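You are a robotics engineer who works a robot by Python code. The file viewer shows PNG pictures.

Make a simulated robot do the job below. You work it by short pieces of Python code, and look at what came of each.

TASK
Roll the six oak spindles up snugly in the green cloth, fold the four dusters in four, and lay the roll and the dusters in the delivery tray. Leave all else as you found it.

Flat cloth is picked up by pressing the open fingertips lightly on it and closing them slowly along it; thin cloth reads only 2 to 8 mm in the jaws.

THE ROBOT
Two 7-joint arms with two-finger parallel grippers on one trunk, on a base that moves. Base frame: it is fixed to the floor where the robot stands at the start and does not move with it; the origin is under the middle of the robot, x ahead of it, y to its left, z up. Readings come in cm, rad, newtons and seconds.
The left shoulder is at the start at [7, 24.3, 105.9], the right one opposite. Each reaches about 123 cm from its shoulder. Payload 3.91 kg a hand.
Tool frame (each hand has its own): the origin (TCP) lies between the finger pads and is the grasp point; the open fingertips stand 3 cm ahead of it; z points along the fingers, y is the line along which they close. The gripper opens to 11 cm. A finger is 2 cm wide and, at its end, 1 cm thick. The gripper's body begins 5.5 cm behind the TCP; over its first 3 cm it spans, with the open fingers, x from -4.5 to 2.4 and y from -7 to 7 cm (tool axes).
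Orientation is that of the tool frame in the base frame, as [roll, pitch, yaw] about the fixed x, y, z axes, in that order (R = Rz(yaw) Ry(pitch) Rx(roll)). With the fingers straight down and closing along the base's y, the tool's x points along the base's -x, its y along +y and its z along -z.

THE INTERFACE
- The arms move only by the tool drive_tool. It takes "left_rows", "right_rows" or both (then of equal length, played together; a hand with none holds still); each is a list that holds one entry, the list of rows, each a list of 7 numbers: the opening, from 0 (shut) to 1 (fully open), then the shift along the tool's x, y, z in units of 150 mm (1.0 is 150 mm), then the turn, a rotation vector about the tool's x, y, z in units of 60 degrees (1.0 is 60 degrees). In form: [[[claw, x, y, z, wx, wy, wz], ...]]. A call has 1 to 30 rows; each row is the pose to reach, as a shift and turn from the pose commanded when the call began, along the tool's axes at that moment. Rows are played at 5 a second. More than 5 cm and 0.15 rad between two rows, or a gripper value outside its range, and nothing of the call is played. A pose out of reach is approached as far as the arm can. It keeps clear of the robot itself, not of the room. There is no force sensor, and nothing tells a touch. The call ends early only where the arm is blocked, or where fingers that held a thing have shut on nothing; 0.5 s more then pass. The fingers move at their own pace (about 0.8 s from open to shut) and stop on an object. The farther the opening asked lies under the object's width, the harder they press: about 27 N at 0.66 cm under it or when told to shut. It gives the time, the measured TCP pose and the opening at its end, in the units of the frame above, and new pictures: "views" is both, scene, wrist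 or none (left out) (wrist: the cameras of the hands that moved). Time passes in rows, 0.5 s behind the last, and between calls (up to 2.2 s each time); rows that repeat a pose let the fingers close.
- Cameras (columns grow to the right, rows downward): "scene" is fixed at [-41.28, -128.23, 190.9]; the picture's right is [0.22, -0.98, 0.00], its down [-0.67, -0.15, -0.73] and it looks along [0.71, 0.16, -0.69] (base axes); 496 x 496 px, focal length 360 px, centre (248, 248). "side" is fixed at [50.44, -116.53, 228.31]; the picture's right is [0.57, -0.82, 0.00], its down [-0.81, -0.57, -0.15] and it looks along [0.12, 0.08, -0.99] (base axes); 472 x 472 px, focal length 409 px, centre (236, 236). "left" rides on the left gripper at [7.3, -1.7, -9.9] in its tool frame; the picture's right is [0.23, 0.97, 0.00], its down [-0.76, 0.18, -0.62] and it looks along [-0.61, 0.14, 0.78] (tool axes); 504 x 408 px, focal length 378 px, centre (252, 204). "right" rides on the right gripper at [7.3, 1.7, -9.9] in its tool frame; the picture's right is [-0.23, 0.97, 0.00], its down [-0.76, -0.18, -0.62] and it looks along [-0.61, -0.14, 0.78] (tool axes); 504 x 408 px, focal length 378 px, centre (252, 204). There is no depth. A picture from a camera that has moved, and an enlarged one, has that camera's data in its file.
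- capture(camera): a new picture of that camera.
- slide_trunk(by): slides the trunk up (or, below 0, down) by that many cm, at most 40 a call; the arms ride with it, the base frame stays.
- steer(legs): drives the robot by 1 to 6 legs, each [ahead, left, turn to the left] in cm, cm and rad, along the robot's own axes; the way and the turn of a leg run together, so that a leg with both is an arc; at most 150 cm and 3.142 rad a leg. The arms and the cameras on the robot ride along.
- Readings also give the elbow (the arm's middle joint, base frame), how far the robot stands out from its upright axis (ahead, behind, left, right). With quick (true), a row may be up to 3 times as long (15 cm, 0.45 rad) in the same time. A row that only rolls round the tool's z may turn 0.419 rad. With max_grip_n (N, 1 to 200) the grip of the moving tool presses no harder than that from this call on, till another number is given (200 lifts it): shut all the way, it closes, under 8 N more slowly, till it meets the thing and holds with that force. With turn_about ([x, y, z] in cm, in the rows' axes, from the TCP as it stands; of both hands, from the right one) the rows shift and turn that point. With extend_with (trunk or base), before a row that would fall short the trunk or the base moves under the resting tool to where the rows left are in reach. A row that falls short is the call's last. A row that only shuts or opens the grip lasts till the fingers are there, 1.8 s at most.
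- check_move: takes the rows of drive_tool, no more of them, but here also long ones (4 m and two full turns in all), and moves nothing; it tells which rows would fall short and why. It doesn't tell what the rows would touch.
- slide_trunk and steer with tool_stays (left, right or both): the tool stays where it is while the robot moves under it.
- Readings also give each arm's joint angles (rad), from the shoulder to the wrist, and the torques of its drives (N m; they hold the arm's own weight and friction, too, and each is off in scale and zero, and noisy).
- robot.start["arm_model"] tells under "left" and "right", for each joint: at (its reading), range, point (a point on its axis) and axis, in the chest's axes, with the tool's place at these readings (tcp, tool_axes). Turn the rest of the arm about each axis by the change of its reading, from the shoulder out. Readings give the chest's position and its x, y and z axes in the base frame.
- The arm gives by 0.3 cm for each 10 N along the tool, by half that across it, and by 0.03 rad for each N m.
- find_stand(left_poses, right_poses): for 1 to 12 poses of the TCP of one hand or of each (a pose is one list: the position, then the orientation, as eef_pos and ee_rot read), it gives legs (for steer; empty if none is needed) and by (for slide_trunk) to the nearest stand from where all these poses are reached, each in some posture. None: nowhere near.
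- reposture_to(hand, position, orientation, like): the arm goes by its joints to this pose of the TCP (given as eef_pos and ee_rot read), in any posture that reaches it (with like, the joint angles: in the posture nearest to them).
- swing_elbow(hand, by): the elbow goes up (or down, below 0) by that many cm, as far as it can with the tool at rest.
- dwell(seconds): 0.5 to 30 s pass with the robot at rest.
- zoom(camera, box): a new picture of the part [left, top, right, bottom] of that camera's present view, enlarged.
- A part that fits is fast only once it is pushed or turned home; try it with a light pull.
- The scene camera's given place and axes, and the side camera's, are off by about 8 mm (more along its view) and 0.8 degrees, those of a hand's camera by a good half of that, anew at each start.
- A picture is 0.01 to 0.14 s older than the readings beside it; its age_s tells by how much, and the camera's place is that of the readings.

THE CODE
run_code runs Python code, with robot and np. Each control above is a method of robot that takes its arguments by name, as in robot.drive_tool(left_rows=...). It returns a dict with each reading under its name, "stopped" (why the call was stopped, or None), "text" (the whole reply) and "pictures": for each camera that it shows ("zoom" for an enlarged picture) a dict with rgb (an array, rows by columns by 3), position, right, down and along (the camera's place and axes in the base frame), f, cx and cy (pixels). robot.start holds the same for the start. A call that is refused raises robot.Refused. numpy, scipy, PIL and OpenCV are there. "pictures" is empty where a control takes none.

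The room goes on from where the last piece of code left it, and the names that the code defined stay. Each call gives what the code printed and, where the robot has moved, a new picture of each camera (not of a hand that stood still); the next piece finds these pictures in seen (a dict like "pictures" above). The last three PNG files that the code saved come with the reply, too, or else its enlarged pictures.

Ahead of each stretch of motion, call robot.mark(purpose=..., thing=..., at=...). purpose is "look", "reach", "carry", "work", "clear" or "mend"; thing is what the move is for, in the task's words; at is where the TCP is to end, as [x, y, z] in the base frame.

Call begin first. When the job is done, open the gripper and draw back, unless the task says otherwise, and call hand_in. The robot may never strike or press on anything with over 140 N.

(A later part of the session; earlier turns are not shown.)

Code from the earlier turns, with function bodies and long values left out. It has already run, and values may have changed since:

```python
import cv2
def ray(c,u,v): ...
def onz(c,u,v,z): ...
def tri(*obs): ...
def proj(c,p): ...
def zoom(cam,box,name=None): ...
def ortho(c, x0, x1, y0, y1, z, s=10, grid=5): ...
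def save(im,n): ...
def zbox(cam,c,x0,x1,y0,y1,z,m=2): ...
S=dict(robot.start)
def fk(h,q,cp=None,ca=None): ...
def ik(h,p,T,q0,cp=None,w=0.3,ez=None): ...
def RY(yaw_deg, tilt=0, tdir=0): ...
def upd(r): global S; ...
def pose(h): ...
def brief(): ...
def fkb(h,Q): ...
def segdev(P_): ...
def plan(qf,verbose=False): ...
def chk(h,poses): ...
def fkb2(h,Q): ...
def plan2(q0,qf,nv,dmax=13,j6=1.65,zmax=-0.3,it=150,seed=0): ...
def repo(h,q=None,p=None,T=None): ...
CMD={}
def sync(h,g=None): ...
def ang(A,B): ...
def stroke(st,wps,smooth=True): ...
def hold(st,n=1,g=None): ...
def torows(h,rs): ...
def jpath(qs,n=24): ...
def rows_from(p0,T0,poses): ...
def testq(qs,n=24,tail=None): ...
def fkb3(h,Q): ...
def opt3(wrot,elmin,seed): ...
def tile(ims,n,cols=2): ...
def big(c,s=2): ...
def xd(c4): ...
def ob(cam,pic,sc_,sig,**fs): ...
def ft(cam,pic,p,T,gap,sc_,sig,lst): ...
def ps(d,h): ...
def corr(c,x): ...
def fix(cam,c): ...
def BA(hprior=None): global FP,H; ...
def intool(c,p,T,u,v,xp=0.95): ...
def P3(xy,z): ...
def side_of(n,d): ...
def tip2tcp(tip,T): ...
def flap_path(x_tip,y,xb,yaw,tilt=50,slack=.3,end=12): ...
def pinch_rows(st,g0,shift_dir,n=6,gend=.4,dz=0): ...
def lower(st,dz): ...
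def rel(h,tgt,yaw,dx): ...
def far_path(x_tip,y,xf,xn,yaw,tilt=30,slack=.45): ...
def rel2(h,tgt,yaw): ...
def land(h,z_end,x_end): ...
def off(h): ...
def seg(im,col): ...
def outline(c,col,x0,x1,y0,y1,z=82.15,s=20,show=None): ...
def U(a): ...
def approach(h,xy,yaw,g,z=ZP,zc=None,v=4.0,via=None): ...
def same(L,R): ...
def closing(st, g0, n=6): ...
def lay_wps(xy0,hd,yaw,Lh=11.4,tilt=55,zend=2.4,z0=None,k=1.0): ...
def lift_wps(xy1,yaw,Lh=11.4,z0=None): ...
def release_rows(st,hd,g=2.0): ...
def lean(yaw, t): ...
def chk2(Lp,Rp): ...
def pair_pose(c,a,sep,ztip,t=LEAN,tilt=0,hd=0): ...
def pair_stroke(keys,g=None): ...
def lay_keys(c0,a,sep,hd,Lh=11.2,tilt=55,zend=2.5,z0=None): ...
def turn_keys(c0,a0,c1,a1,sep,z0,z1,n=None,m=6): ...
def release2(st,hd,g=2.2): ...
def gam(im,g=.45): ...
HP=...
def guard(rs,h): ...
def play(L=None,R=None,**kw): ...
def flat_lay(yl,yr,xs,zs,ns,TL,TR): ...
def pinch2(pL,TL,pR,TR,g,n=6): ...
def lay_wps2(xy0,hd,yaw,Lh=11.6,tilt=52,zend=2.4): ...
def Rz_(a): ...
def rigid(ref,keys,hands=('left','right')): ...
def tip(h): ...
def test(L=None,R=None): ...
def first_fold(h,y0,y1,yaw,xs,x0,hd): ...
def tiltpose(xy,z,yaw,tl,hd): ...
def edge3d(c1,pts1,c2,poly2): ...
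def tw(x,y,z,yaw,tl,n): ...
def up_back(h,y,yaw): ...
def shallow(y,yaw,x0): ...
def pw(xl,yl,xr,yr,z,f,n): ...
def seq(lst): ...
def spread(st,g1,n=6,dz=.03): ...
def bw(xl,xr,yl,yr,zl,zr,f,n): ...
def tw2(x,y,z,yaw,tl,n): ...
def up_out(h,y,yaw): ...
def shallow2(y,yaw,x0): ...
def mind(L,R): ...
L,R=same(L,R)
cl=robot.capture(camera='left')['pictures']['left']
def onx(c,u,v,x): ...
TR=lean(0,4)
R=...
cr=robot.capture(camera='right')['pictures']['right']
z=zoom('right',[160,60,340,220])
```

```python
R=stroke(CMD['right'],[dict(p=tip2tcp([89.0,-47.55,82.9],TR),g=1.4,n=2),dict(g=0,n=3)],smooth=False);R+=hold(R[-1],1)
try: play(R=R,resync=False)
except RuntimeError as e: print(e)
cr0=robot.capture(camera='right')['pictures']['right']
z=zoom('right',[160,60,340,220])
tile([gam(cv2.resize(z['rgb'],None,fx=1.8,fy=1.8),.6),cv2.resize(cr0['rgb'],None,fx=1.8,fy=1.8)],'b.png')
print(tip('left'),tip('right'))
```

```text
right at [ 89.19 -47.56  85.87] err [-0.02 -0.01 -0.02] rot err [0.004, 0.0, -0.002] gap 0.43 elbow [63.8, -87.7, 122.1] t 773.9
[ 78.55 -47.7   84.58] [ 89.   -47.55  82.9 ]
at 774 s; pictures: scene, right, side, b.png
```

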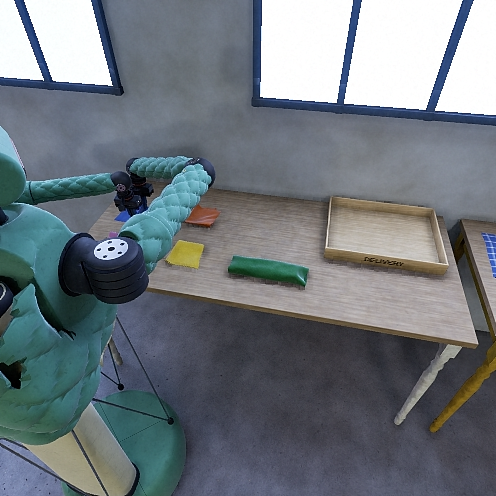

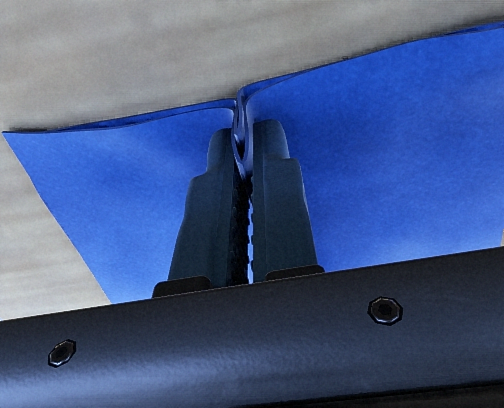

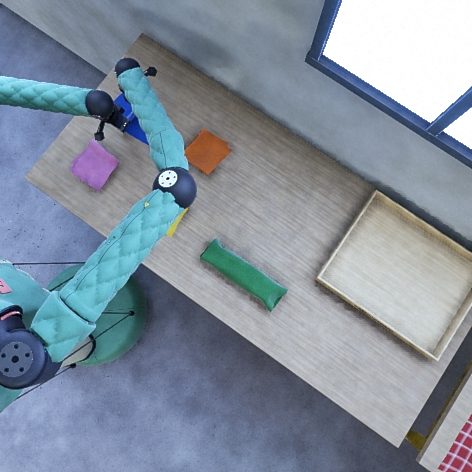

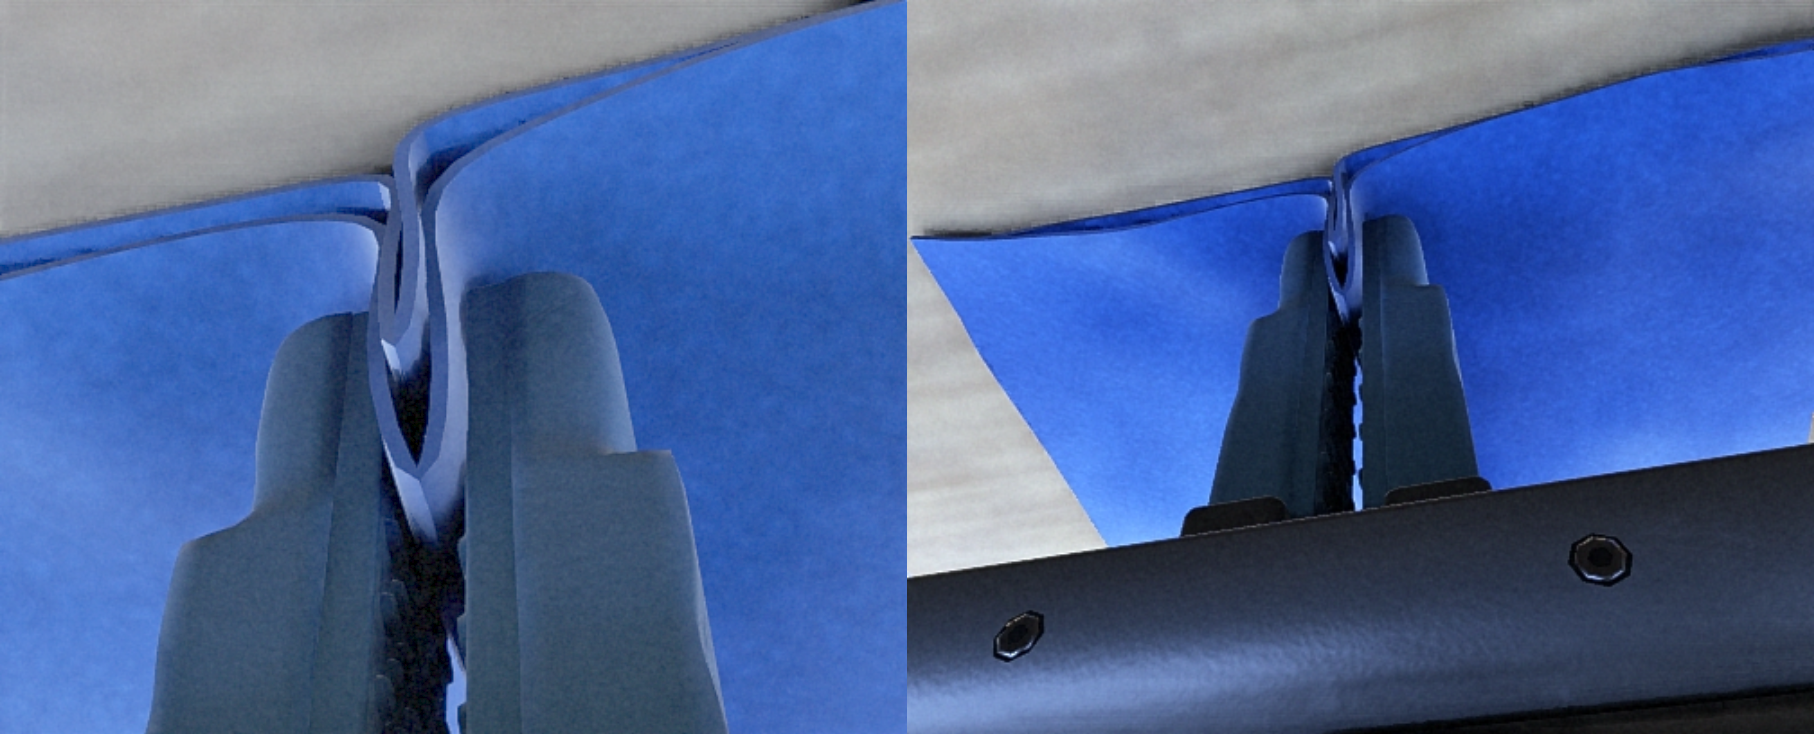

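```python
robot.mark(purpose='work',thing='blue duster',at=[78.2,-47.6,104.5])
TL=CMD['left'][1]
L=stroke(CMD['left'],[dict(d=[0,0,.2],n=2),dict(p=tip2tcp([78.55,-47.6,88],TL),n=3),dict(p=tip2tcp([78.5,-47.6,96],TL),n=5),dict(p=tip2tcp([78.5,-47.6,101.5],TL),n=3)])
R=stroke(CMD['right'],[dict(d=[0,0,1.6],n=2),dict(p=tip2tcp([89.0,-47.6,87.8],TR),n=3),dict(p=tip2tcp([89.0,-47.6,95.8],TR),n=5),dict(p=tip2tcp([89.0,-47.6,101.3],TR),n=3)])
print(mind(L,R))
try: play(L=L,R=R,resync=False)
except RuntimeError as e: print(e)
cl=robot.capture(camera='left')['pictures']['left'];cr=robot.capture(camera='right')['pictures']['right']
z=zoom('scene',[95,165,175,245])
tile([cv2.resize(cl['rgb'],None,fx=1.8,fy=1.8),cv2.resize(cr['rgb'],None,fx=1.8,fy=1.8),cv2.resize(z['rgb'],None,fx=1.5,fy=1.5)],'b.png')
print(S['text'])
```

```text
3.151150452213303
left at [ 78.11 -47.62 104.48] err [-0.02 -0.02  0.  ] rot err [0.0, 0.002, -0.002] gap 0.29 elbow [51.5, -4.2, 116.0] t 777.4
right at [ 89.08 -47.58 104.22] err [-0.13  0.02 -0.07] rot err [0.002, -0.002, -0.002] gap 0.43 elbow [63.6, -90.2, 132.6] t 777.4
time_s: 777.4
left_eef_pos: [78.11, -47.62, 104.48]
left_ee_rot: [-3.142, 0.12, 3.14]
left_finger_gap: 0.29
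left_joint angles: [1.286, 0.693, -1.272, 1.913, 1.278, -1.698, 1.141]
left_joint torques: [54.62, 6.26, 17.28, 3.65, -0.24, -0.3, -0.46]
left_elbow: [51.5, -4.2, 116.0]
right_eef_pos: [89.08, -47.58, 104.22]
right_ee_rot: [-3.14, 0.068, -0.002]
right_finger_gap: 0.43
right_joint angles: [1.684, 0.176, -1.81, 1.299, 1.794, -1.414, -2.044]
right_joint torques: [53.19, 0.92, 18.78, -3.81, 0.1, 0.01, 0.09]
right_elbow: [63.6, -90.2, 132.6]
left joints allow a turn about the tool's z of: [4.189, -1.92]
right joints allow a turn about the tool's z of: [5.411, -0.873]
trunk travel left (down, up): [-71.7, 22.3]
robot x, y, heading: [2.29, -60.68, 0.008]
stands out: [97.0, 27.0, 65.0, 39.0]
chest position: [4.11, -60.44, 127.22]
chest axes: [[0.9999, 0.0104, -0.0114], [-0.0104, 0.9999, -0.0022], [0.0114, 0.0023, 0.9999]]
at 778 s; pictures: scene, right, left, side, b.png
```

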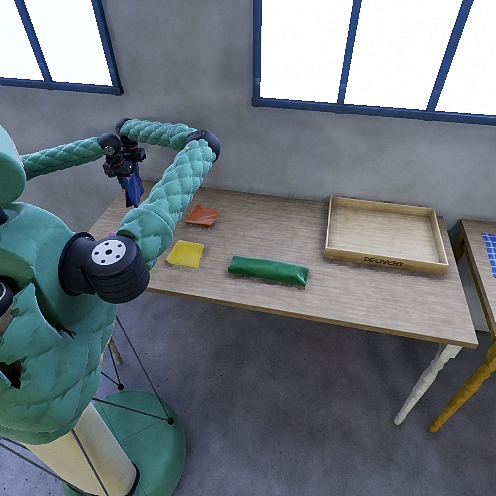

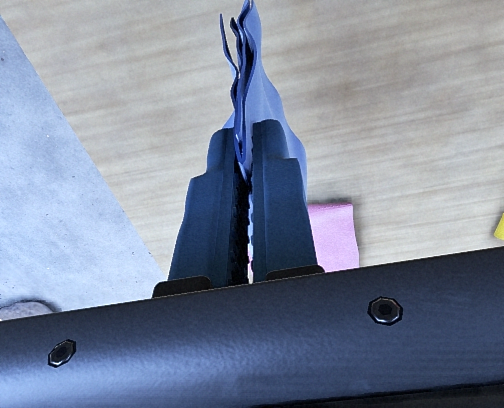

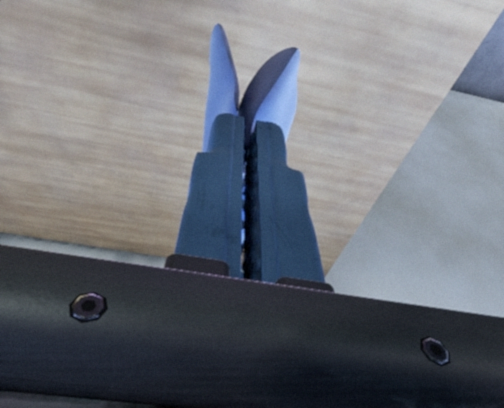

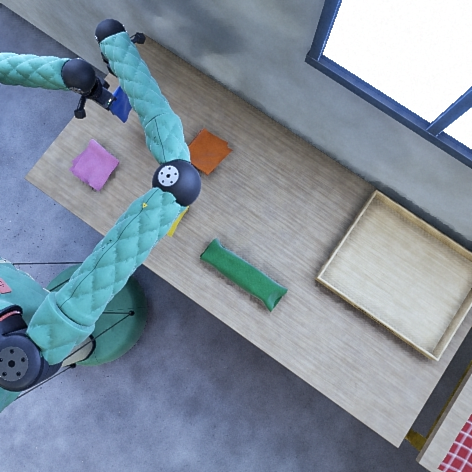

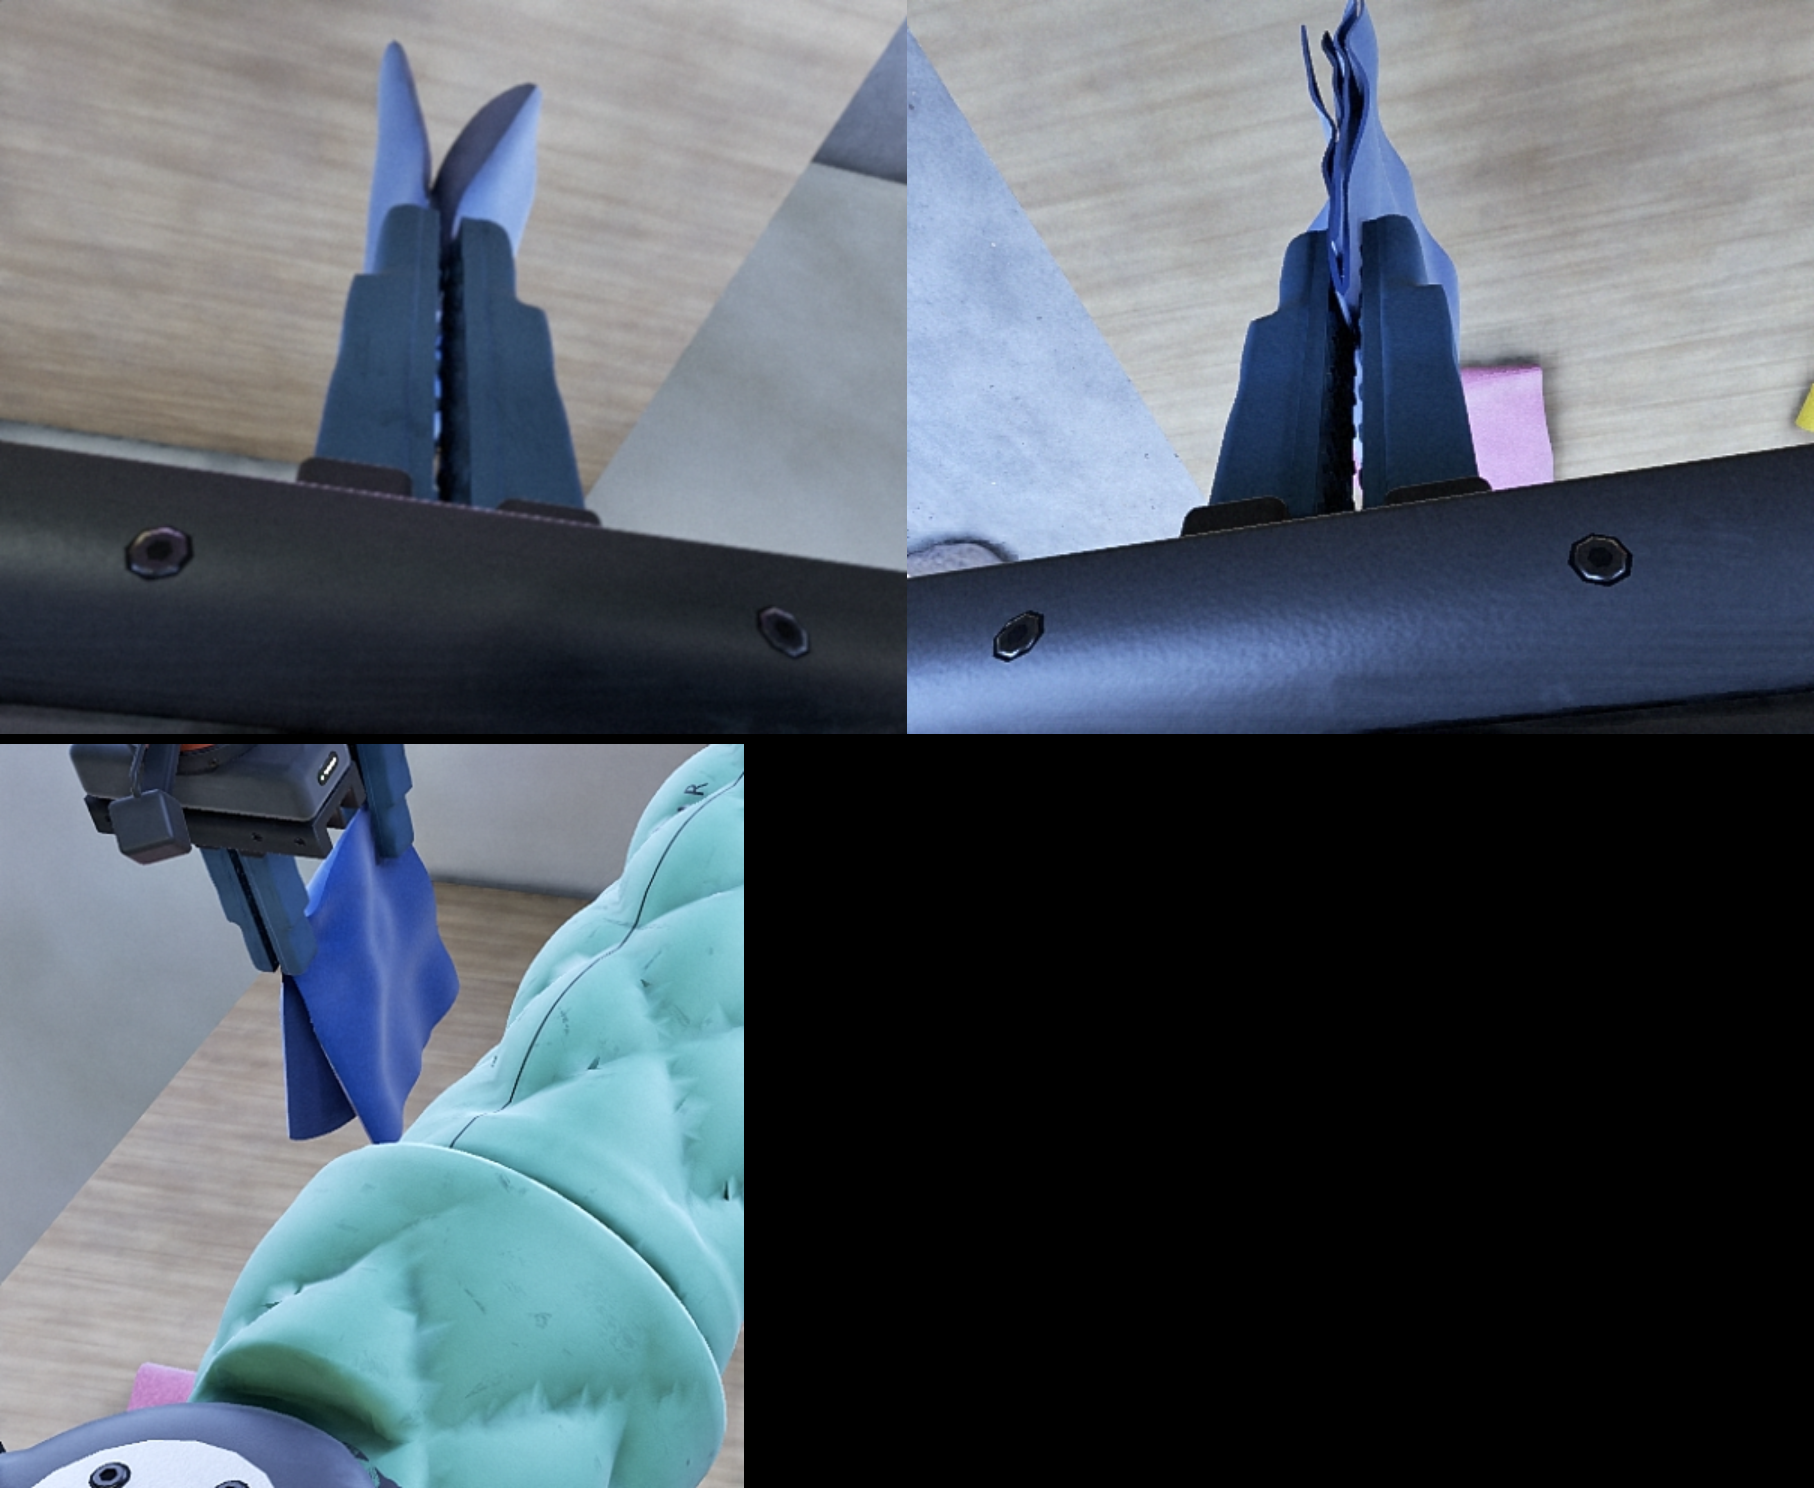

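```python
robot.mark(purpose='carry',thing='blue duster',at=[78.2,-135.6,104.5])
r=upd(robot.steer(legs=[[-0.7,-88,0]]))
sync('left');sync('right');brief()
cl=robot.capture(camera='left')['pictures']['left'];cr=robot.capture(camera='right')['pictures']['right']
cs=fix('side',robot.capture(camera='side')['pictures']['side'])
tile([cv2.resize(cl['rgb'],None,fx=1.8,fy=1.8),cv2.resize(cr['rgb'],None,fx=1.8,fy=1.8)],'b.png')
```

```text
t 783.1 stopped None base [3.41, -147.33, 0.024]
  left [78.75, -133.01, 104.48] [3.142, 0.12, -3.128] gap 0.29 elbow [51.5, -90.0, 116.0] q [1.286, 0.695, -1.271, 1.915, 1.278, -1.698, 1.141]
  right [89.78, -132.79, 104.2] [-3.142, 0.068, 0.012] gap 0.43 elbow [64.9, -175.9, 132.6] q [1.684, 0.175, -1.81, 1.299, 1.794, -1.414, -2.042]
at 784 s; pictures: scene, right, left, side, b.png
```

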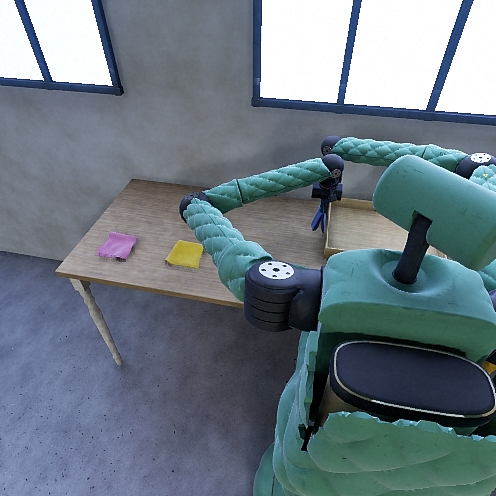

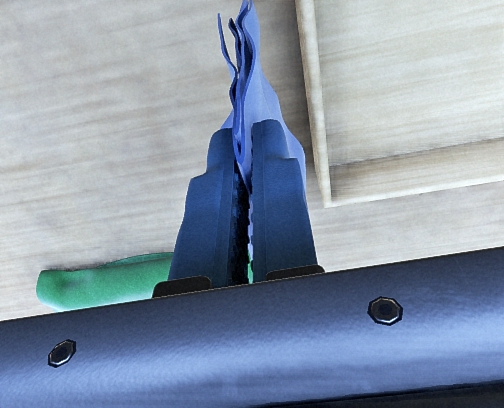

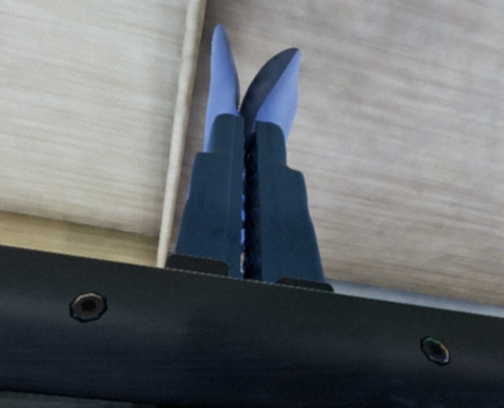

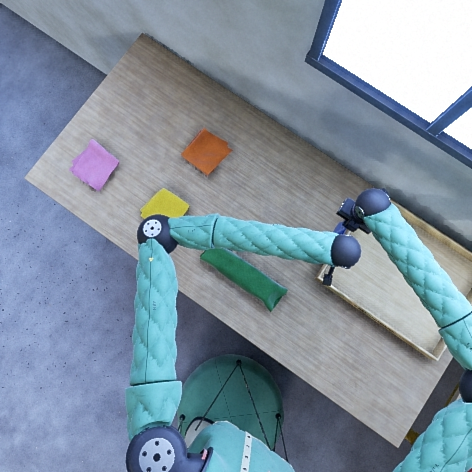

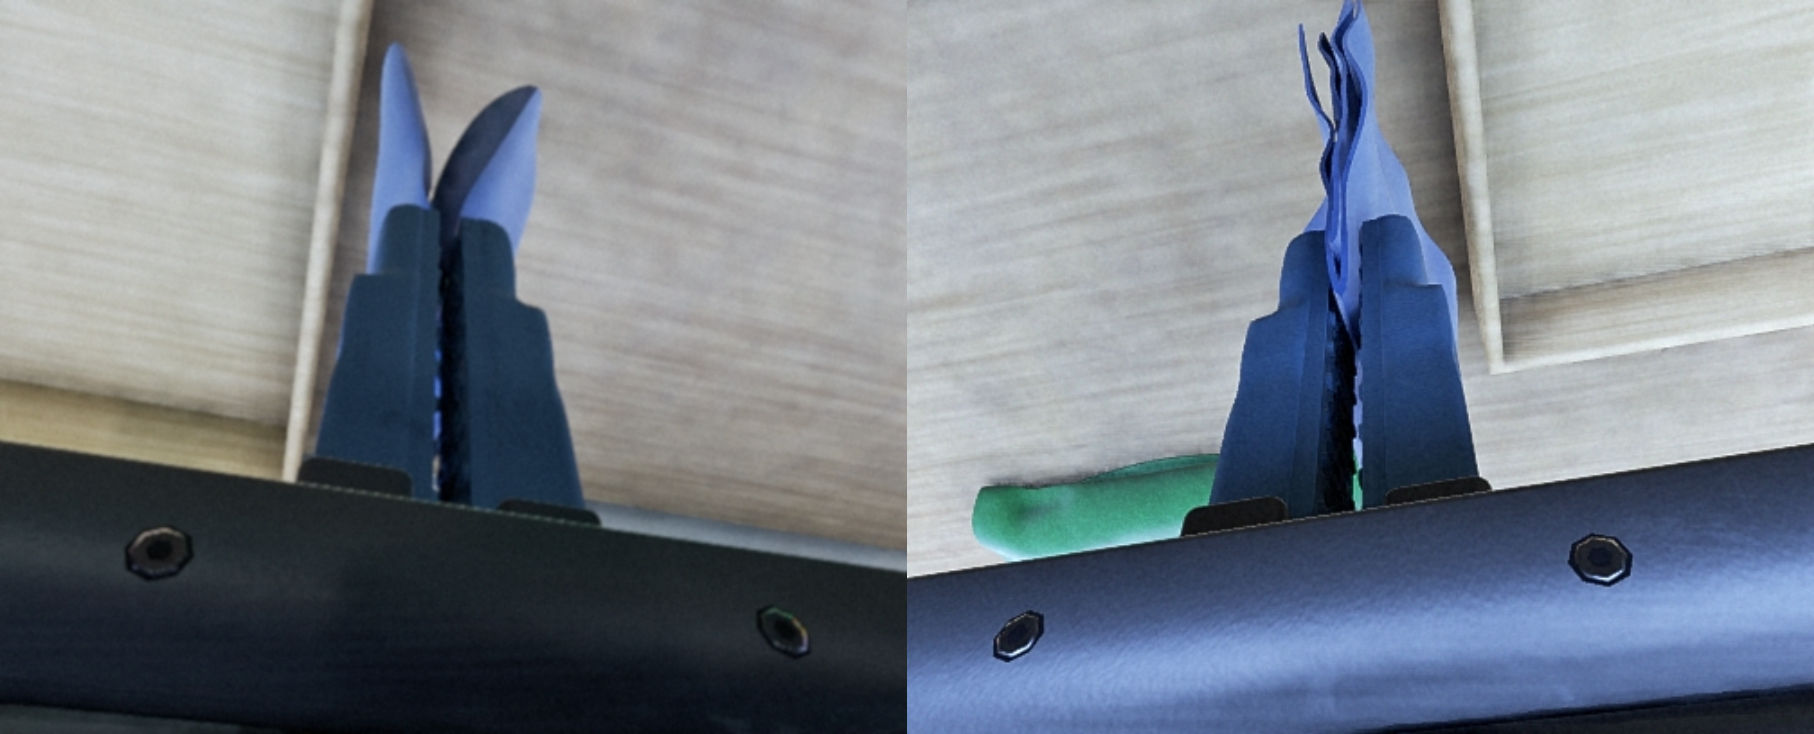

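```python
def R_(u,v): return ((u-907)/1.8,v/1.8)
def L_(u,v): return (u/1.8,v/1.8)
for z in(87.5,88,88.3,88.8):
    print(z,'R rim corner',onz(cr,*R_(1490,373),z),'near rim outer',onz(cr,*R_(1810,327),z),'left rim in/out',onz(cr,*R_(1503,358),z),onz(cr,*R_(1468,0),z),onz(cr,*R_(1440,0),z))
    print(z,'L rim',onz(cl,*L_(345,0),z),onz(cl,*L_(375,0),z),onz(cl,*L_(283,478),z),onz(cl,*L_(300,478),z))
for z in(82,82.5,83,83.5):
    print(z,'floor near',onz(cr,*R_(1505,298),z),onz(cr,*R_(1810,250),z),'far',onz(cl,*L_(0,378),z),onz(cl,*L_(287,428),z))
z1=zoom('right',[290,130,400,230]);z2=zoom('left',[80,190,200,280])
tile([gam(cv2.resize(z1['rgb'],None,fx=1.8,fy=1.8),1.5),gam(cv2.resize(z2['rgb'],None,fx=1.8,fy=1.8),1)],'b.png')
print(z1['rgb'].shape,z2['rgb'].shape)
```

```text
87.5 R rim corner [  72.5 -136.3   87.5] near rim outer [  72.   -152.22   87.5 ] left rim in/out [  73.41 -137.05   87.5 ] [  90.57 -137.14   87.5 ] [  90.79 -136.18   87.5 ]
87.5 L rim [  79.16 -137.63   87.5 ] [  78.9  -136.61   87.5 ] [ 109.05 -137.91   87.5 ] [ 108.74 -136.82   87.5 ]
88 R rim corner [  72.98 -136.26   88.  ] near rim outer [  72.49 -151.88   88.  ] left rim in/out [  73.88 -137.     88.  ] [  90.71 -137.09   88.  ] [  90.92 -136.15   88.  ]
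88 L rim [  79.   -137.59   88.  ] [  78.74 -136.58   88.  ] [ 108.3  -137.86   88.  ] [ 108.   -136.79   88.  ]
88.3 R rim corner [  73.27 -136.24   88.3 ] near rim outer [  72.79 -151.68   88.3 ] left rim in/out [  74.16 -136.97   88.3 ] [  90.79 -137.06   88.3 ] [  91.   -136.13   88.3 ]
88.3 L rim [  78.89 -137.56   88.3 ] [  78.64 -136.56   88.3 ] [ 107.85 -137.82   88.3 ] [ 107.55 -136.77   88.3 ]
88.8 R rim corner [  73.76 -136.21   88.8 ] near rim outer [  73.28 -151.34   88.8 ] left rim in/out [  74.62 -136.92   88.8 ] [  90.93 -137.01   88.8 ] [  91.14 -136.1    88.8 ]
88.8 L rim [  78.72 -137.51   88.8 ] [  78.48 -136.53   88.8 ] [ 107.11 -137.77   88.8 ] [ 106.81 -136.74   88.8 ]
82 floor near [  72.93 -138.05   82.  ] [  72.44 -154.72   82.  ] far [ 110.73 -158.16   82.  ] [ 110.82 -138.62   82.  ]
82.5 floor near [  73.33 -137.99   82.5 ] [  72.84 -154.4    82.5 ] far [ 110.09 -157.8    82.5 ] [ 110.18 -138.56   82.5 ]
83 floor near [  73.72 -137.94   83.  ] [  73.25 -154.08   83.  ] far [ 109.45 -157.43   83.  ] [ 109.53 -138.51   83.  ]
83.5 floor near [  74.11 -137.88   83.5 ] [  73.65 -153.77   83.5 ] far [ 108.8  -157.06   83.5 ] [ 108.89 -138.45   83.5 ]
(408, 504, 3) (408, 504, 3)
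at 784 s; pictures: b.png
```

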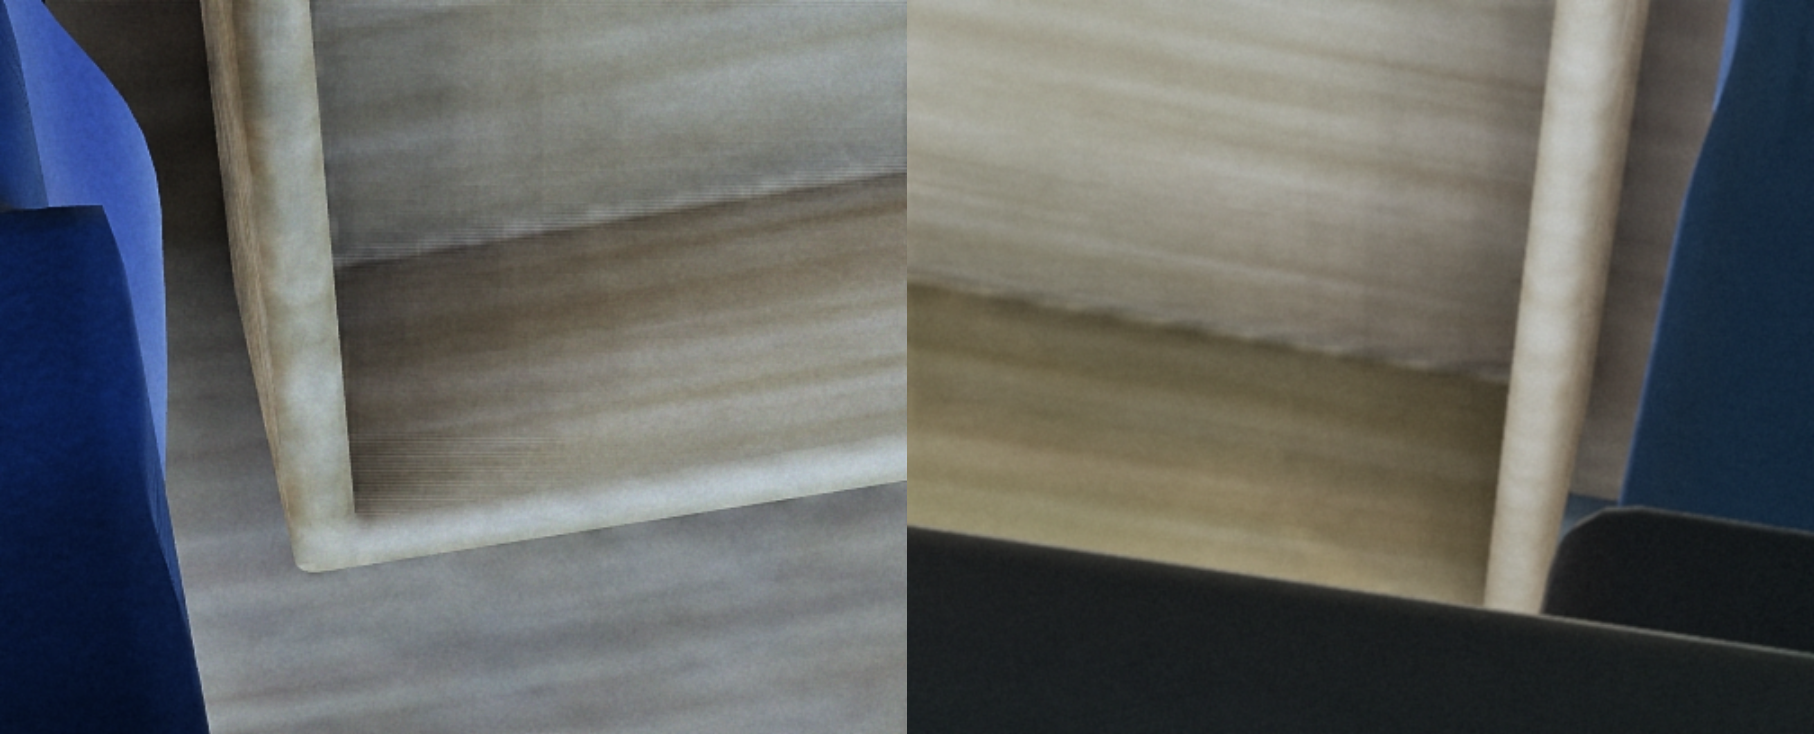

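```python
F=82.9
ref=(tip('left')+tip('right'))/2;print(ref,tip('left'),tip('right'))
xc=83.7;y0=-139.0
keys=[([xc+.2,-137.5,ref[2]-.3],-.5,1,-90,2.2),([xc,y0-.2,F+15.5],-1,4,-90,1.8)]
keys+=[([xc,y0-s,F+z],-1,tl,-90,n) for s,z,tl,n in((.5,11.9,8,2.2),(2.2,10.8,13,1.5),(5.6,9.2,21,2.2),(9,6.5,32,2.3),(11.8,3.9,43,2.3),(13.4,2.9,50,2))]
L,R=rigid(ref,keys)
print(mind(L,R));test(L,R)
print(HP.round(1).tolist())
w=L[-1][0]+HP@L[-1][1].T;print(w.round(1)[w[:,2]<91])
```

```text
[  84.34 -132.9   101.35] [  79.11 -133.01  101.5 ] [  89.58 -132.79  101.21]
3.1348957489762106
left 19 rows; max step 2.04 0.081
right 19 rows; max step 2.02 0.081
every row is in reach
[[-4.5, -7.0, -5.5], [-4.5, -7.0, -8.5], [-4.5, 7.0, -5.5], [-4.5, 7.0, -8.5], [2.4, -7.0, -5.5], [2.4, -7.0, -8.5], [2.4, 7.0, -5.5], [2.4, 7.0, -8.5], [9.5, -3.7, -8.0], [9.5, -3.7, -13.0], [9.5, 3.7, -8.0], [9.5, 3.7, -13.0], [-5.0, -5.0, -19.0], [-5.0, 5.0, -19.0], [5.0, -5.0, -19.0], [5.0, 5.0, -19.0], [0.0, 0.0, -24.0]]
[[  81.9 -163.9   86.3]
 [  81.5 -166.2   88.2]
 [  75.  -163.3   85.8]
 [  74.7 -165.5   87.7]
 [  67.7 -162.4   89.4]]
at 784 s; pictures: scene, side
```

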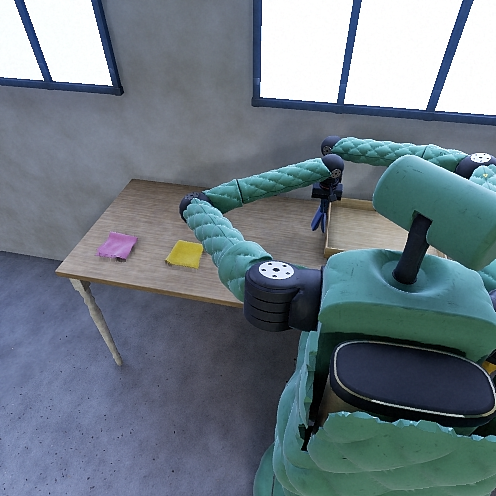

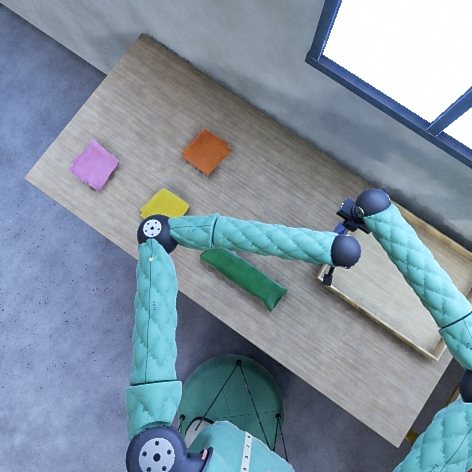

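```python
xc=84.2;y0=-139.8
keys=[([xc,-139.4,ref[2]-.6],-1,1,-90,3),([xc,y0-.1,F+15.5],-1,4,-90,1.8)]
keys+=[([xc,y0-s,F+z],-1,tl,-90,n) for s,z,tl,n in((.3,11.9,8,2.2),(1.9,10.8,13,1.6),(5.2,9.2,21,2.4),(8.6,6.5,31,2.4),(11.3,3.9,41,2.4),(12.8,2.9,48,2))]
L,R=rigid(ref,keys)
robot.mark(purpose='carry',thing='blue duster',at=L[-1][0].tolist())
try: play(L=L,R=R,resync=False)
except RuntimeError as e: print(e)
cl=robot.capture(camera='left')['pictures']['left'];cr=robot.capture(camera='right')['pictures']['right']
cs=fix('side',zoom('side',[310,190,450,330]))
tile([cv2.resize(cl['rgb'],None,fx=1.8,fy=1.8),cv2.resize(cr['rgb'],None,fx=1.8,fy=1.8),ortho(cs,70,112,-175,-130,F+.3,18)],'b.png')
```

```text
left at [  78.63 -155.04   87.89] err [ 0.02 -0.11  0.01] rot err [0.002, 0.0, 0.003] gap 0.29 elbow [64.0, -126.5, 125.8] t 788.8
right at [  89.57 -154.78   87.66] err [-0.07 -0.08 -0.06] rot err [0.004, -0.004, -0.0] gap 0.43 elbow [53.4, -201.6, 111.5] t 788.8
at 789 s; pictures: scene, right, left, side, b.png
```

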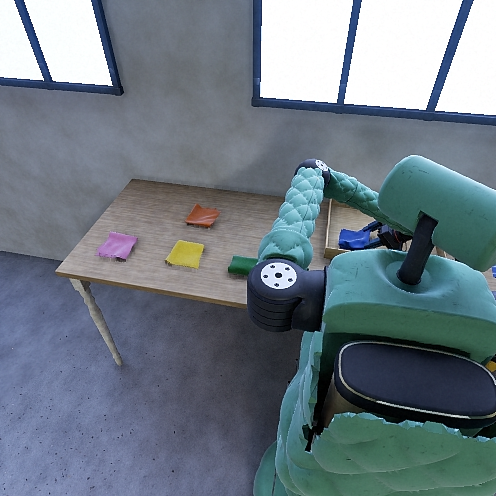

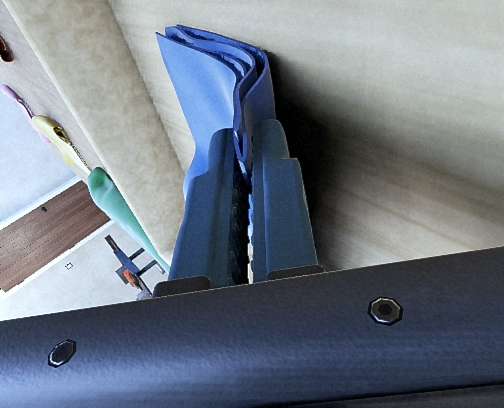

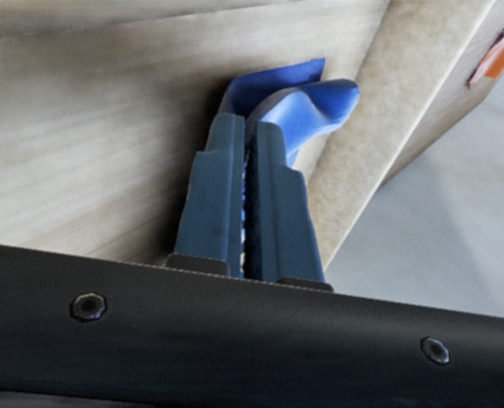

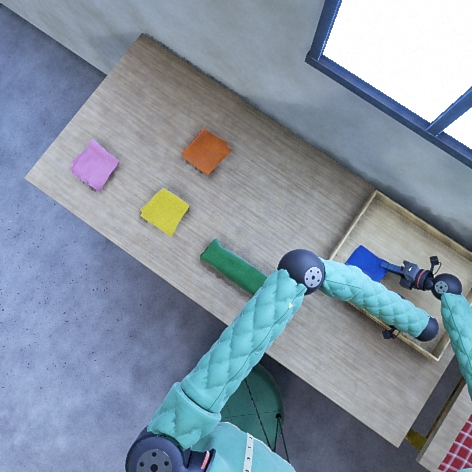

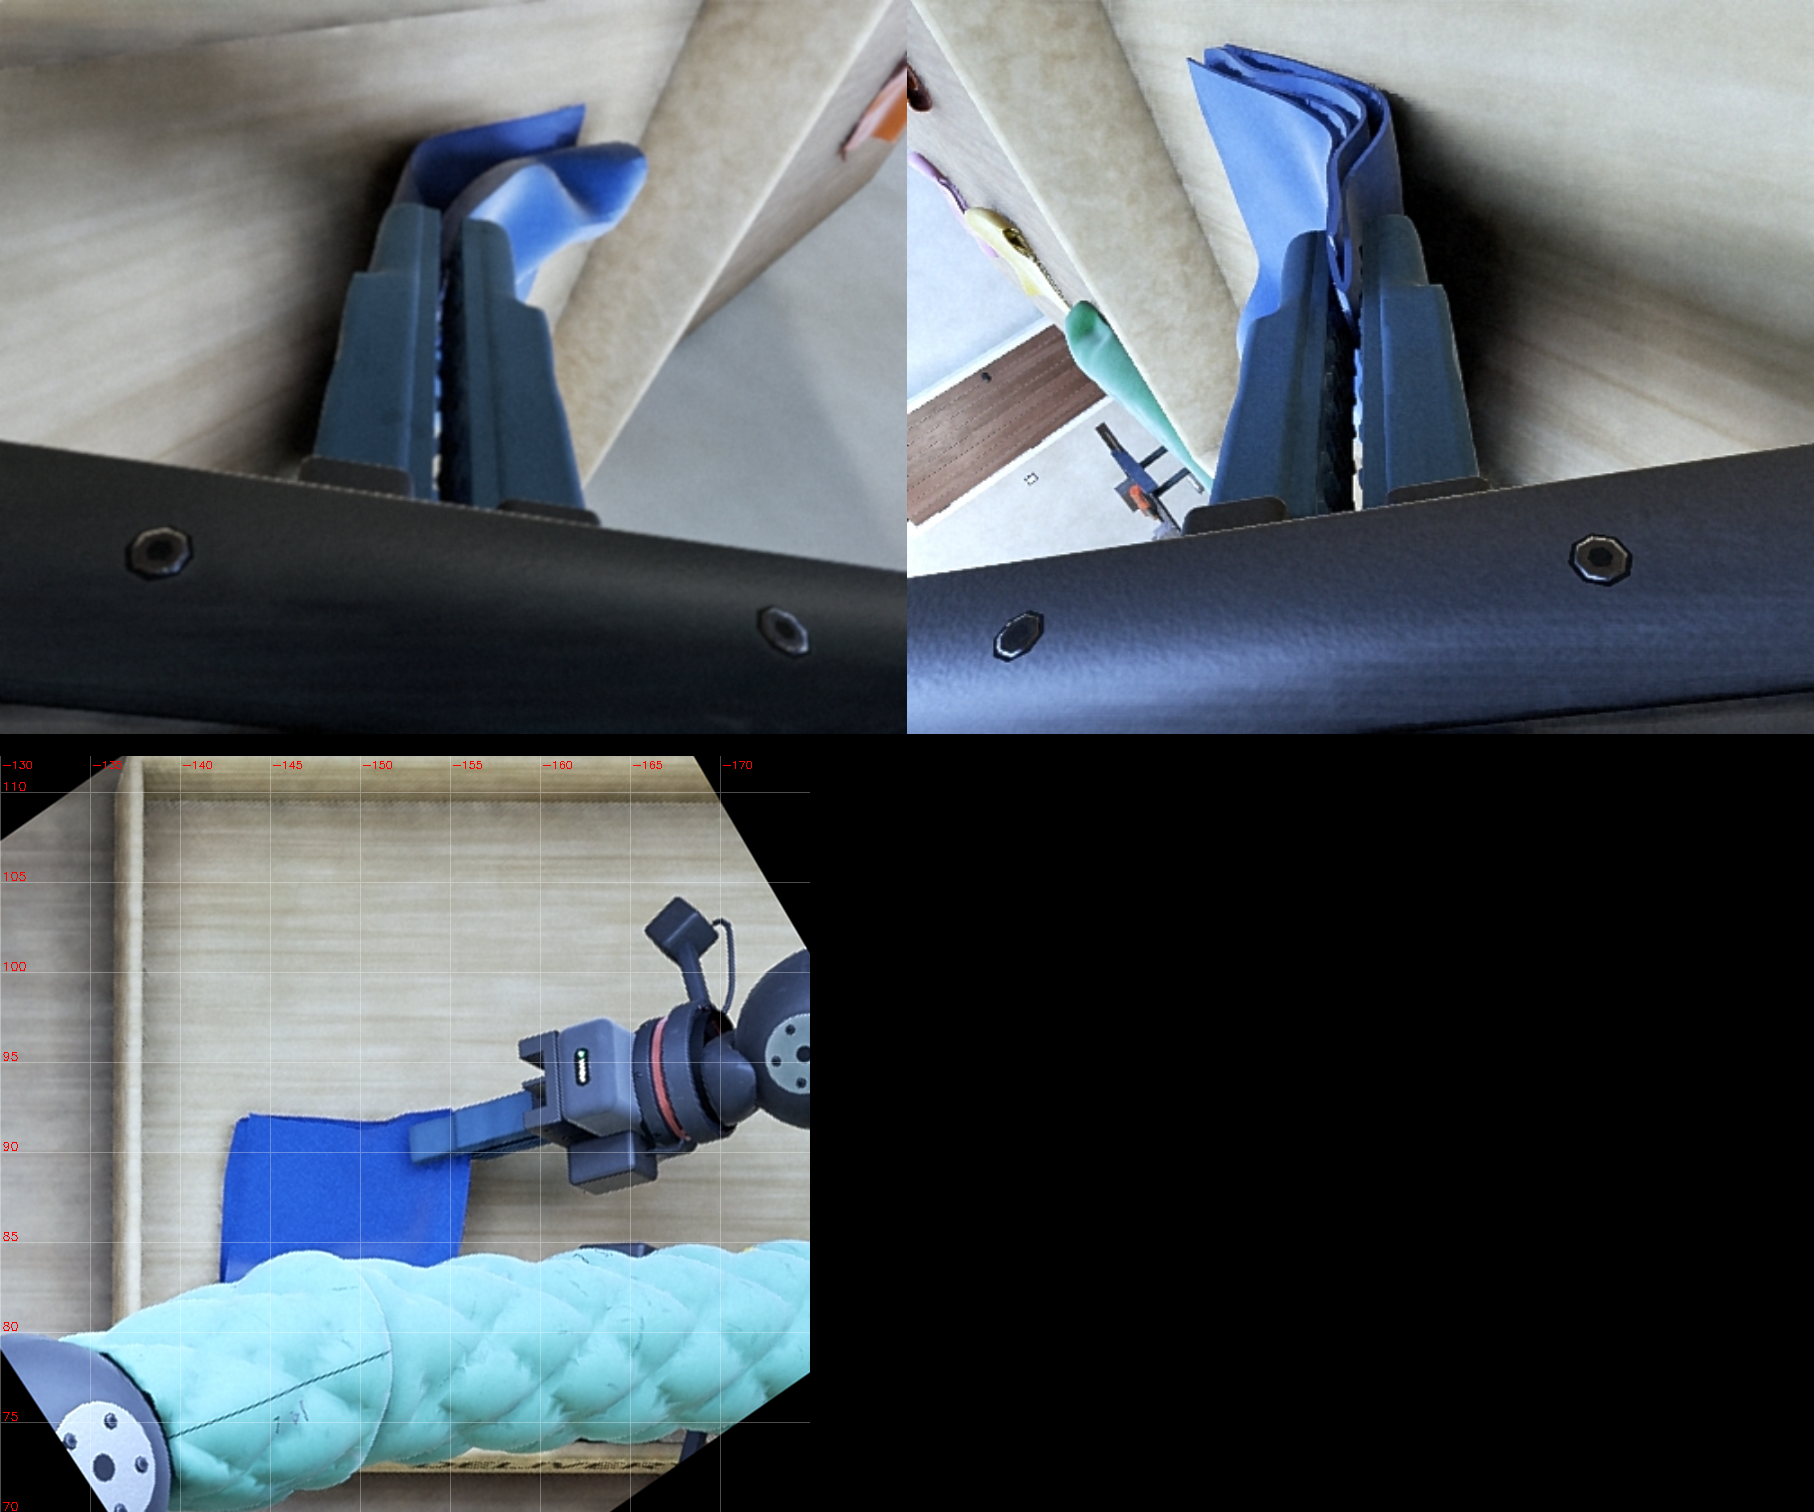

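```python
def release(h,hd,g=2.6,back=3.6,up=7):
    p,T,_=CMD[h];uy=T[:,1]*np.sign(T[2,1]);u=np.r_[U(hd),0]
    return stroke(CMD[h],[dict(d=uy*.9,g=g,n=3),dict(d=u*back*.5+[0,0,.1],n=2),dict(d=u*back*.5+[0,0,.6],n=1.5),dict(d=u*1.5+[0,0,up],n=3)])
robot.mark(purpose='clear',thing='blue duster',at=[78.6,-159.5,96])
L=release('left',-90);R=release('right',-90)
try: play(L=L,R=R,resync=False)
except RuntimeError as e: print(e)
cl=robot.capture(camera='left')['pictures']['left'];cr=robot.capture(camera='right')['pictures']['right']
cs=fix('side',zoom('side',[310,190,450,330]));z=zoom('scene',[325,205,395,275])
tile([cv2.resize(cl['rgb'],None,fx=1.8,fy=1.8),cv2.resize(cr['rgb'],None,fx=1.8,fy=1.8),ortho(cs,70,112,-175,-130,F+.3,18),cv2.resize(z['rgb'],None,fx=1.5,fy=1.5)],'b.png')
```

```text
left at [  78.59 -159.58   96.22] err [-0.02 -0.15 -0.03] rot err [0.004, 0.004, 0.002] gap 2.49 elbow [63.2, -130.6, 133.3] t 791.5
right at [  89.59 -159.34   96.01] err [-0.05 -0.14 -0.07] rot err [0.008, -0.0, -0.0] gap 2.44 elbow [51.9, -205.3, 115.9] t 791.5
at 792 s; pictures: scene, right, left, side, b.png
```

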